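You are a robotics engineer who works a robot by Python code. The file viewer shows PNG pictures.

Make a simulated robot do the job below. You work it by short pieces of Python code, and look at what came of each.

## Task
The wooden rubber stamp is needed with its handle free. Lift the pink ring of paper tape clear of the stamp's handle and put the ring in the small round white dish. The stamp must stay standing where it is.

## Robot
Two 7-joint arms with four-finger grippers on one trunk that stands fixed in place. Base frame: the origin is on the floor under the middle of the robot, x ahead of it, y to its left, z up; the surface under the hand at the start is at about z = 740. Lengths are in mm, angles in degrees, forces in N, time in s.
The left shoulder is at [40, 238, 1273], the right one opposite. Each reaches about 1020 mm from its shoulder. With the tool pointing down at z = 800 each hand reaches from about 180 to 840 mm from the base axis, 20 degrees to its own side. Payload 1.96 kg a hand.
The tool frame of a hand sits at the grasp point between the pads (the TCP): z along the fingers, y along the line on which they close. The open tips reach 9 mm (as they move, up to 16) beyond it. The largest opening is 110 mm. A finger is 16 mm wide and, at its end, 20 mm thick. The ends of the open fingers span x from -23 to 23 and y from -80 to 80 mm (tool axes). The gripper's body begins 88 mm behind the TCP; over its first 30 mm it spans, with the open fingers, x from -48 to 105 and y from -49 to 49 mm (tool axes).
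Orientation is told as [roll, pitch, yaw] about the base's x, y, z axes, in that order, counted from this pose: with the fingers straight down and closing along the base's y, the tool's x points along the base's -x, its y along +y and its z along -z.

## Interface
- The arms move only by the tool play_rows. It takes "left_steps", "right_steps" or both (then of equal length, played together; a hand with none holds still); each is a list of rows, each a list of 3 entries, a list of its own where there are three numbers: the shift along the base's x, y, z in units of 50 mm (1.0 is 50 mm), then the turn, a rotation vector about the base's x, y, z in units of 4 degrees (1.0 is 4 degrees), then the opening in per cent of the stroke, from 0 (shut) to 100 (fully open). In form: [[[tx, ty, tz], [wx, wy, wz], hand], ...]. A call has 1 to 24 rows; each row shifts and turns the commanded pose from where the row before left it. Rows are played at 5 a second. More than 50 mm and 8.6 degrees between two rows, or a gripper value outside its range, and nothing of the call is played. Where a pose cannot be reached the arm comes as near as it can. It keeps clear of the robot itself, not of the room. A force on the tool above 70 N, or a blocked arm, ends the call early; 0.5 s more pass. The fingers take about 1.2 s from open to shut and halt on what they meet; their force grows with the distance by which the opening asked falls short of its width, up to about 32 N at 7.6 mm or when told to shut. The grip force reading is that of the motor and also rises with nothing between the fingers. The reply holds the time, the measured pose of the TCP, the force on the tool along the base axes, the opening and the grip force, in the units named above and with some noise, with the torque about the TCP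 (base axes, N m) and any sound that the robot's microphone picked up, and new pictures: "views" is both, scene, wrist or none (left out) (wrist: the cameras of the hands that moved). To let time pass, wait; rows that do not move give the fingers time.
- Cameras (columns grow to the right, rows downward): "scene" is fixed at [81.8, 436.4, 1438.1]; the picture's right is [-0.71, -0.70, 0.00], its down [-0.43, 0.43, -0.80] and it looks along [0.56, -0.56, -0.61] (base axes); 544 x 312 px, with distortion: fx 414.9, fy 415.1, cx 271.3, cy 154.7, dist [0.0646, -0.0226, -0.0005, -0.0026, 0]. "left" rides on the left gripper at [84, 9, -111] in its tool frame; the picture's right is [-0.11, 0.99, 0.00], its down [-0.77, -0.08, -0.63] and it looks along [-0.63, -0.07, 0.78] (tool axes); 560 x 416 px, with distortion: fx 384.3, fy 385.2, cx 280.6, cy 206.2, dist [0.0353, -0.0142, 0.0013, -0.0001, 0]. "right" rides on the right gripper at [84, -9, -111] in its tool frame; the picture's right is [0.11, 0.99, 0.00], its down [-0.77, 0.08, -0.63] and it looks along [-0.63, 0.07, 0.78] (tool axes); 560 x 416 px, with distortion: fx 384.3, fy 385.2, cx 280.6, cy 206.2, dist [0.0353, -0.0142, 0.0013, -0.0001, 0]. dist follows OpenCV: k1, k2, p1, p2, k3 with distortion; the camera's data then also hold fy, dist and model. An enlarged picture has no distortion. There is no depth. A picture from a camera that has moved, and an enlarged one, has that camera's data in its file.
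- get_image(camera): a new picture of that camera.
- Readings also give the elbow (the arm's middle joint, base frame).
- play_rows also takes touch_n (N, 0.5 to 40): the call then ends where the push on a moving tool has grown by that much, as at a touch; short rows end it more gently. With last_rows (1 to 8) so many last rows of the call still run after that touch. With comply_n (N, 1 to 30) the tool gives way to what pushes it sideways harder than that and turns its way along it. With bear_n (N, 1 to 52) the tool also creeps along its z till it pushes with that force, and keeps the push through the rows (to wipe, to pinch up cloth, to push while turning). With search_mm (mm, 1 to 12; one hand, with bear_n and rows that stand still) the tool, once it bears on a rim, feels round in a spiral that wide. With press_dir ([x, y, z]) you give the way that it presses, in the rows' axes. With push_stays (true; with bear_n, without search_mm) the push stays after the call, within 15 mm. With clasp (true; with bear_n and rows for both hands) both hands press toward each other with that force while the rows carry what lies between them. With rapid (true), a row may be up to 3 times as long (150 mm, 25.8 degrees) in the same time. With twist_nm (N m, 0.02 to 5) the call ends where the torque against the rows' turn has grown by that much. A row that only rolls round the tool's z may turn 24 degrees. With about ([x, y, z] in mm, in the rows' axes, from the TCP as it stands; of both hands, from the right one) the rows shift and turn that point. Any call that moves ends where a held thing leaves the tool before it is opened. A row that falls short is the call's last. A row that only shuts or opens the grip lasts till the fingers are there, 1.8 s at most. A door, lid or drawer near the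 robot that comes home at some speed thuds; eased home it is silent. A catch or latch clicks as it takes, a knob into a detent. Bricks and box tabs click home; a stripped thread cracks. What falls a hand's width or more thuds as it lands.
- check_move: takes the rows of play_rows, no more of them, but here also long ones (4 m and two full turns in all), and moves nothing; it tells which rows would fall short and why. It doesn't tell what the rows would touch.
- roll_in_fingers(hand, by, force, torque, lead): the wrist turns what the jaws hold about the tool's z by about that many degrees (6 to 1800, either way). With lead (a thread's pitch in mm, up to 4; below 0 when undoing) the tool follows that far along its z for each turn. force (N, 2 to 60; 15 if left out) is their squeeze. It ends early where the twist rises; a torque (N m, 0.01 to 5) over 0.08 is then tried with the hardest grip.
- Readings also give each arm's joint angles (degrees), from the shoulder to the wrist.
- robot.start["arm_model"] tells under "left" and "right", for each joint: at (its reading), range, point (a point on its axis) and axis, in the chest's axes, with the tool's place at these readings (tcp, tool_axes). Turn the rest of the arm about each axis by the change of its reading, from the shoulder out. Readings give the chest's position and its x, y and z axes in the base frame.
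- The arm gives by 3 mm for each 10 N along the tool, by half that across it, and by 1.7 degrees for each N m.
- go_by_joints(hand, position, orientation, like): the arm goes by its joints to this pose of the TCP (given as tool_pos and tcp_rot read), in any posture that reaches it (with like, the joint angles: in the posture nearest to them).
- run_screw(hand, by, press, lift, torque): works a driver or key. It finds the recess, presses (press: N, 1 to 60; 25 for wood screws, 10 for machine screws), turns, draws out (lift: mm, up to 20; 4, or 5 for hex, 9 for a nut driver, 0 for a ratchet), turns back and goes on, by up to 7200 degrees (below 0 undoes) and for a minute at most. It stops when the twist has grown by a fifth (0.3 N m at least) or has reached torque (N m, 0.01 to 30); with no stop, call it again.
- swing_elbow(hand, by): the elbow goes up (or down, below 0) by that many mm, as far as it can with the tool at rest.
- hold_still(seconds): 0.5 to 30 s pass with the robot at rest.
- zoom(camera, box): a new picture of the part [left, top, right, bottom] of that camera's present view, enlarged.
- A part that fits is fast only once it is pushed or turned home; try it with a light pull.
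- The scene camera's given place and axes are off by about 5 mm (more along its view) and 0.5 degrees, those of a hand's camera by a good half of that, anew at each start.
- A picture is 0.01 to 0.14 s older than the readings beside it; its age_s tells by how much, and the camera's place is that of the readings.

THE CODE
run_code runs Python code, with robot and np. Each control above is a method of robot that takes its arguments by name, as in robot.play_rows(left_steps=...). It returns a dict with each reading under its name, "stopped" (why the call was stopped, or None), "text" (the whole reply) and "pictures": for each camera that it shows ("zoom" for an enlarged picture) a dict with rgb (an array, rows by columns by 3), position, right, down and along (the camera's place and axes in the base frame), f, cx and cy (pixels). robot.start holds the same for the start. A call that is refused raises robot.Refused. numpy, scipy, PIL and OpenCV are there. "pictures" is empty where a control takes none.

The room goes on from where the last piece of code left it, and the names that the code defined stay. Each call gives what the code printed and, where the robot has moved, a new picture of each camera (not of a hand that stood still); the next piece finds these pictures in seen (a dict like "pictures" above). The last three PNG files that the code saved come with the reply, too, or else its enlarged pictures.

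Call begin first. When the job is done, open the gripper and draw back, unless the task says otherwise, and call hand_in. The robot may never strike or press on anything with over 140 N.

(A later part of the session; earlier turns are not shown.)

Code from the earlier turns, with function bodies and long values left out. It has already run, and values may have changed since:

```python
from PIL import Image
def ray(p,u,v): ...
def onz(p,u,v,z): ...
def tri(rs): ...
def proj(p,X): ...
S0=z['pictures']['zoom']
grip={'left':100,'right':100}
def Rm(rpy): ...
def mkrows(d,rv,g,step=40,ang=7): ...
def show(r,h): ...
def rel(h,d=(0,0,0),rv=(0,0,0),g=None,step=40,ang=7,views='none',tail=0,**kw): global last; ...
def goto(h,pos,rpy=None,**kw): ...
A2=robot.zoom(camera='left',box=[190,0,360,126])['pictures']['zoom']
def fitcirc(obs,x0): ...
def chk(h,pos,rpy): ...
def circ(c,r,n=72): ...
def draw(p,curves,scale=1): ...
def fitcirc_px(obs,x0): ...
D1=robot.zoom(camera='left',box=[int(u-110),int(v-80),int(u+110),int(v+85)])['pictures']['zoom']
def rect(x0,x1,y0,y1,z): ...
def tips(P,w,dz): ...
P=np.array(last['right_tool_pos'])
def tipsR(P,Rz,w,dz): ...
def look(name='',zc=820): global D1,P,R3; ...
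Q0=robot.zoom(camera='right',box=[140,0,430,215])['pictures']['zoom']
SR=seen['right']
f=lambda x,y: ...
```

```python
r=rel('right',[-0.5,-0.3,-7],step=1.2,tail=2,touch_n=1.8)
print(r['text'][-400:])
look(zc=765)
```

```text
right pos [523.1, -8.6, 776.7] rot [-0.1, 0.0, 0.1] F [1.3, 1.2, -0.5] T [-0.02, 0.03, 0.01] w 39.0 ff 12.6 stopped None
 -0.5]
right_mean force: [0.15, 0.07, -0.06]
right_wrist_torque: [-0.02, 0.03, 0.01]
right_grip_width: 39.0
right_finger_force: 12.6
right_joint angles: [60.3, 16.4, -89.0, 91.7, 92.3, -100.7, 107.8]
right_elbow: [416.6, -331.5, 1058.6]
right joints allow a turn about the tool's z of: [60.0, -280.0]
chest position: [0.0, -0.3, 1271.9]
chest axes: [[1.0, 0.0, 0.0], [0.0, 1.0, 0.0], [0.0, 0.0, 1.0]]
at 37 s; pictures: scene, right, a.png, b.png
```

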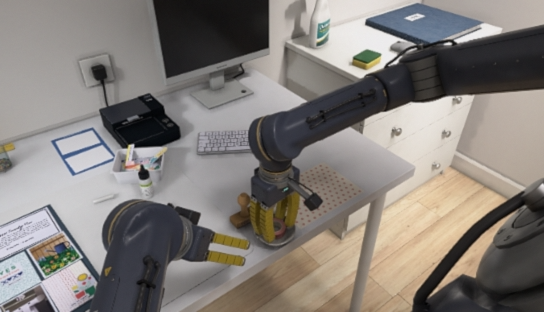

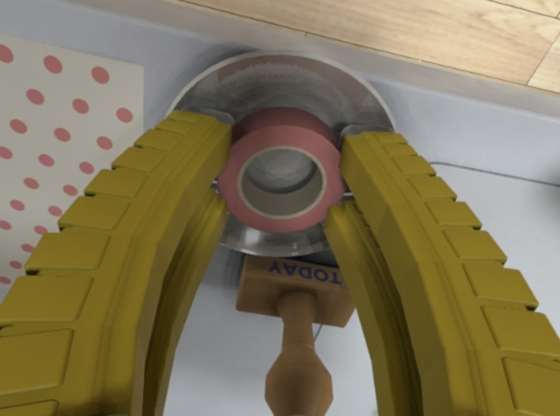

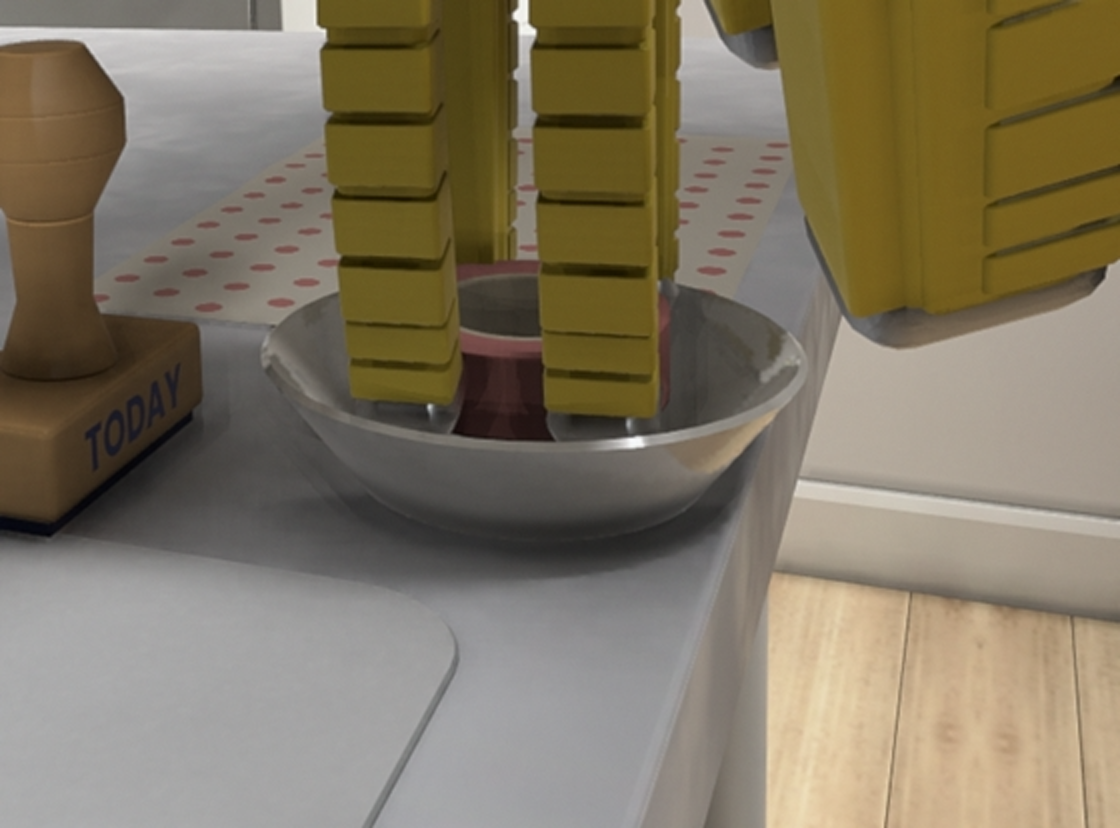

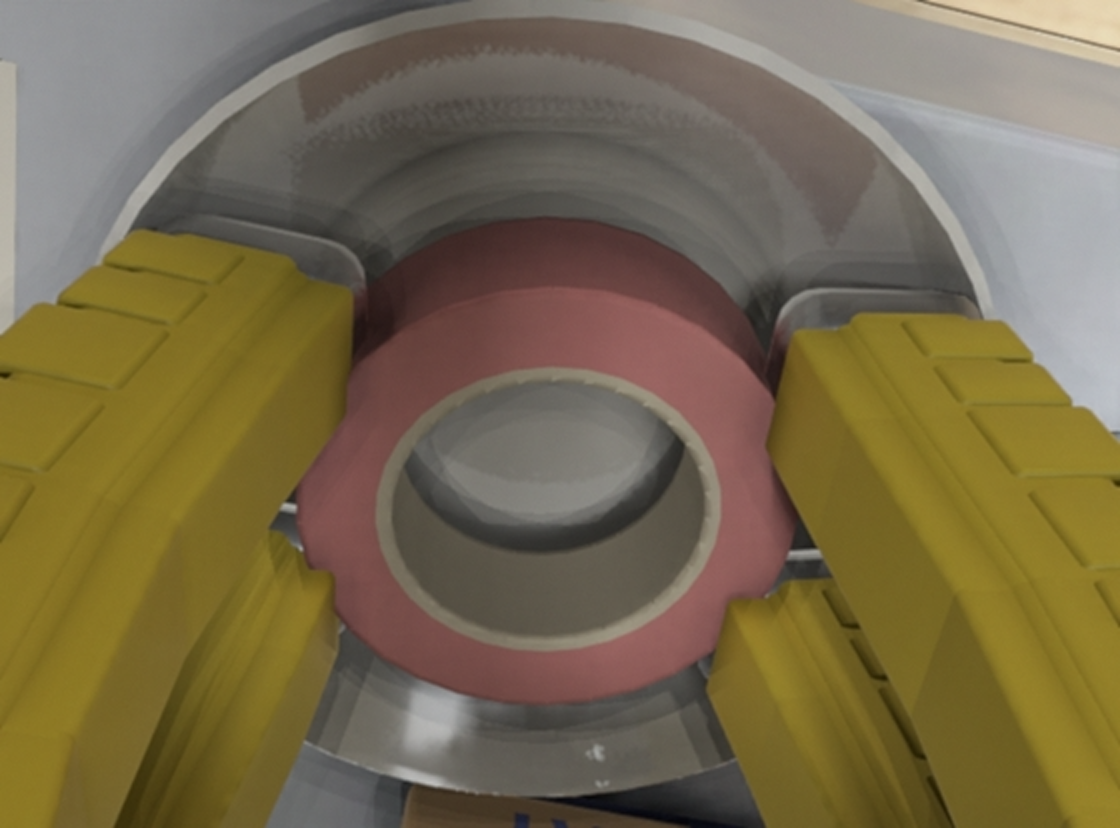

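```python
rows=[[[0,0,0.03],[0,0,0],32],[[0,0,0],[0,0,0],32]]+[[[0,0,0],[0,0,0],38]]*5
r=robot.play_rows(right_steps=rows);last=r;grip['right']=38;show(r,'right');print(r['text'])
look(zc=765)
```

```text
right pos [523.0, -8.5, 780.2] rot [-0.1, 0.0, 0.0] F [0.6, 0.5, -0.2] T [0.01, -0.01, -0.01] w 43.3 ff 3.8 stopped None
t: 38.9
left_tool_pos: [540.5, 157.2, 836.6]
left_tcp_rot: [-0.3, -40.0, -64.7]
left_wrist_force: [0.2, 0.3, -0.3]
left_mean force: [0.21, -0.18, 0.29]
left_wrist_torque: [-0.02, -0.02, -0.02]
left_grip_width: 110.1
left_finger_force: 0.0
left_joint angles: [25.4, 39.8, -39.4, 109.7, 83.7, -75.9, -1.9]
left_elbow: [214.4, 504.7, 966.3]
right_tool_pos: [523.0, -8.5, 780.2]
right_tcp_rot: [-0.1, 0.0, 0.0]
right_wrist_force: [0.6, 0.5, -0.2]
right_mean force: [-0.01, -0.2, -0.2]
right_wrist_torque: [0.01, -0.01, -0.01]
right_grip_width: 43.3
right_finger_force: 3.8
right_joint angles: [60.5, 16.5, -89.1, 91.9, 92.6, -100.9, 108.0]
right_elbow: [418.1, -333.0, 1059.3]
right joints allow a turn about the tool's z of: [60.0, -280.0]
chest position: [0.0, -0.3, 1271.9]
chest axes: [[1.0, 0.0, 0.0], [0.0, 1.0, 0.0], [0.0, 0.0, 1.0]]
at 39 s; pictures: scene, right, a.png, b.png
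```

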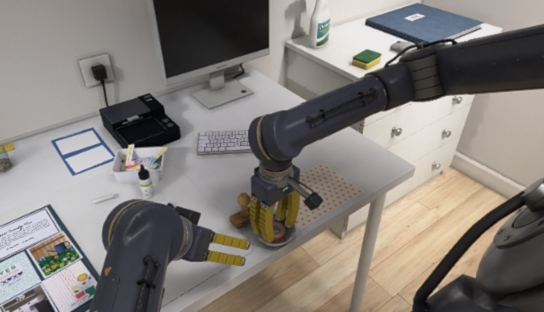

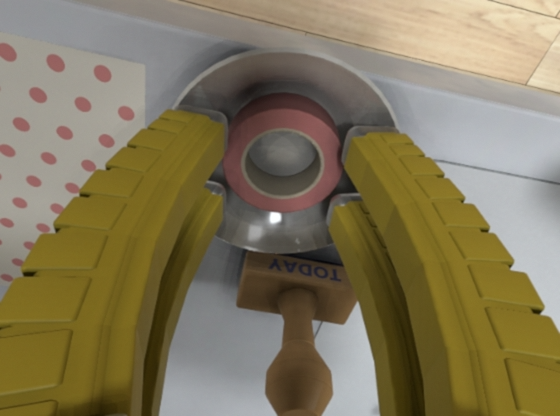

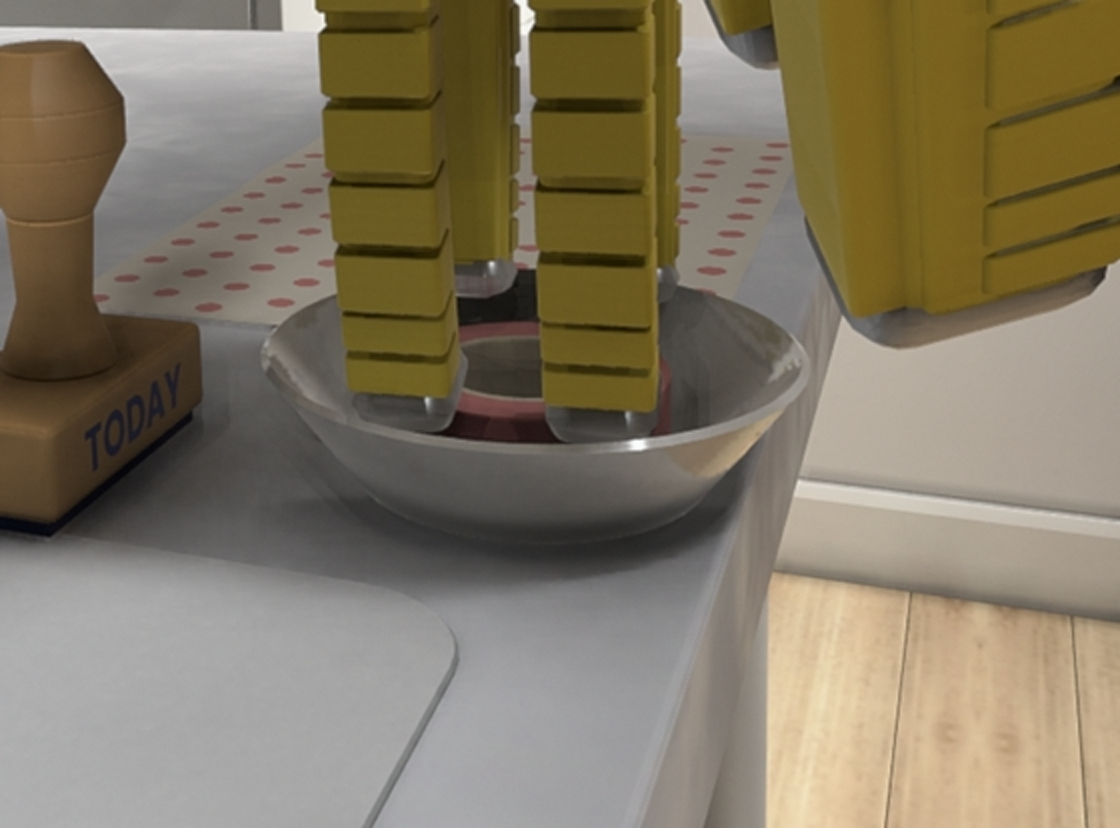

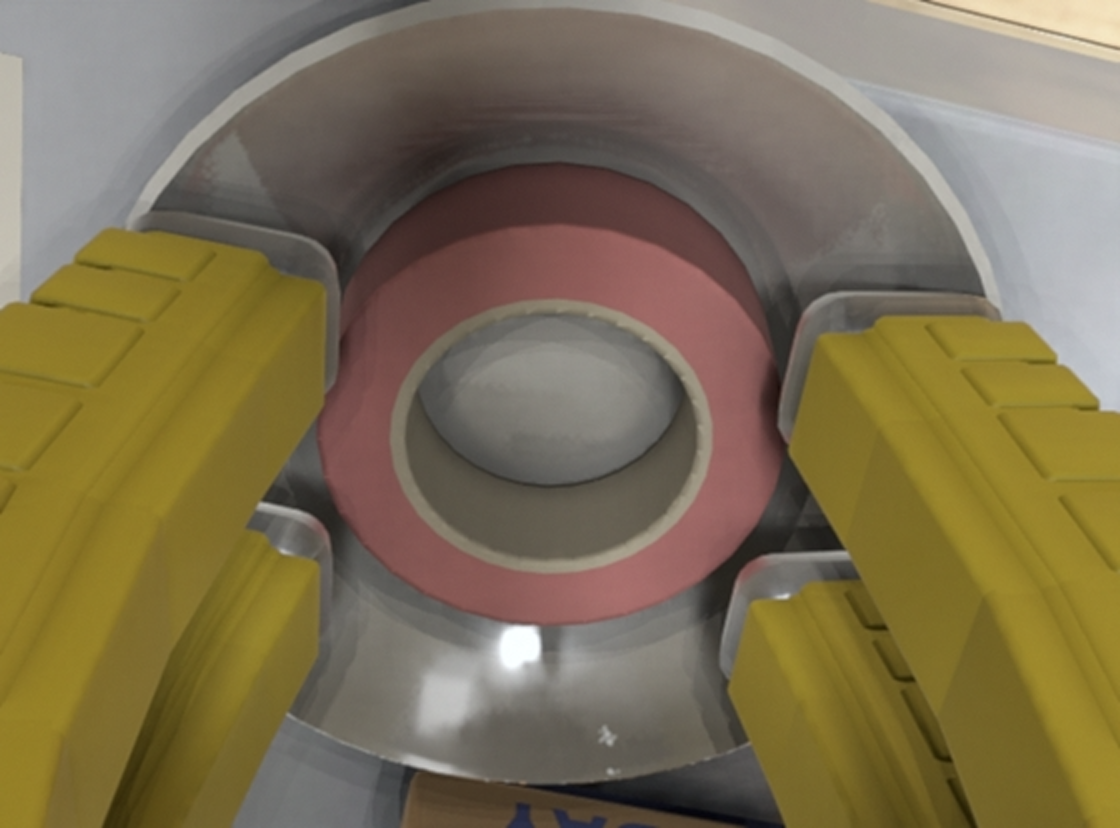

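```python
r=rel('right',[0,0,20],step=7)
r=rel('right',[0,0,140],step=30,tail=1)
r=goto('right',[540,-250,990],[0,0,0],g=100,tail=2)
E=robot.zoom(camera='left',box=[110,70,350,248])['pictures']['zoom']
r=rel('left',[-10,30,130],step=30)
r=goto('left',[524,250,1000],[0,0,0],tail=2)
F=robot.zoom(camera='scene',box=[205,170,315,260])['pictures']['zoom']
Image.fromarray(E['rgb'][::-1,::-1]).save('a.png')
Image.fromarray(np.hstack([S0['rgb'],F['rgb']])).save('b.png')
```

```text
right pos [522.0, -8.8, 796.8] rot [-0.1, 0.0, 0.0] F [0.7, -0.5, -0.3] T [0.02, 0.0, -0.04] w 43.3 ff 2.8 stopped None
right pos [523.4, -9.8, 939.8] rot [0.2, -0.3, -0.2] F [-0.7, 0.5, 0.6] T [-0.01, 0.02, 0.02] w 43.3 ff 3.5 stopped None
right pos [540.1, -245.6, 990.0] rot [-0.1, 0.0, 0.1] F [0.3, 0.2, -0.9] T [-0.05, -0.01, -0.04] w 109.5 ff 0.0 stopped None
left pos [530.5, 183.0, 967.7] rot [-0.2, -39.9, -64.6] F [1.2, 0.3, 0.7] T [-0.01, -0.02, 0.02] w 110.1 ff 0.1 stopped None
left pos [525.3, 250.8, 998.0] rot [-0.2, -0.3, -0.3] F [-0.1, -0.1, -0.1] T [-0.01, -0.01, 0.0] w 110.1 ff 0.1 stopped None
at 47 s; pictures: scene, right, left, a.png, b.png
```

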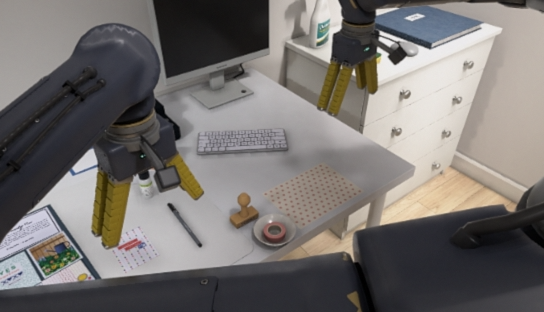

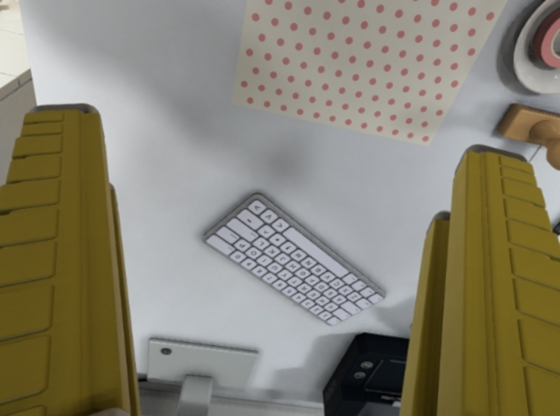

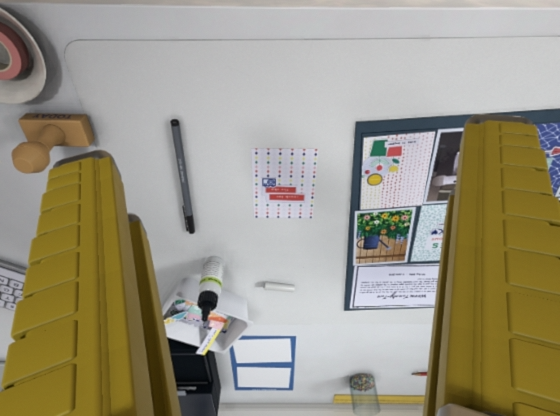

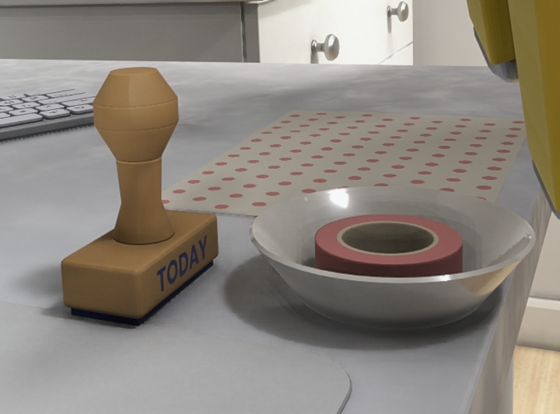

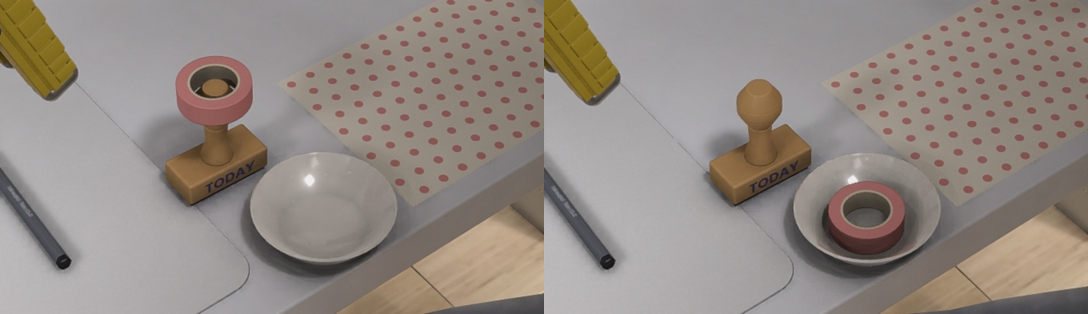

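Request:
hand_in()

```text
Handed in.
```

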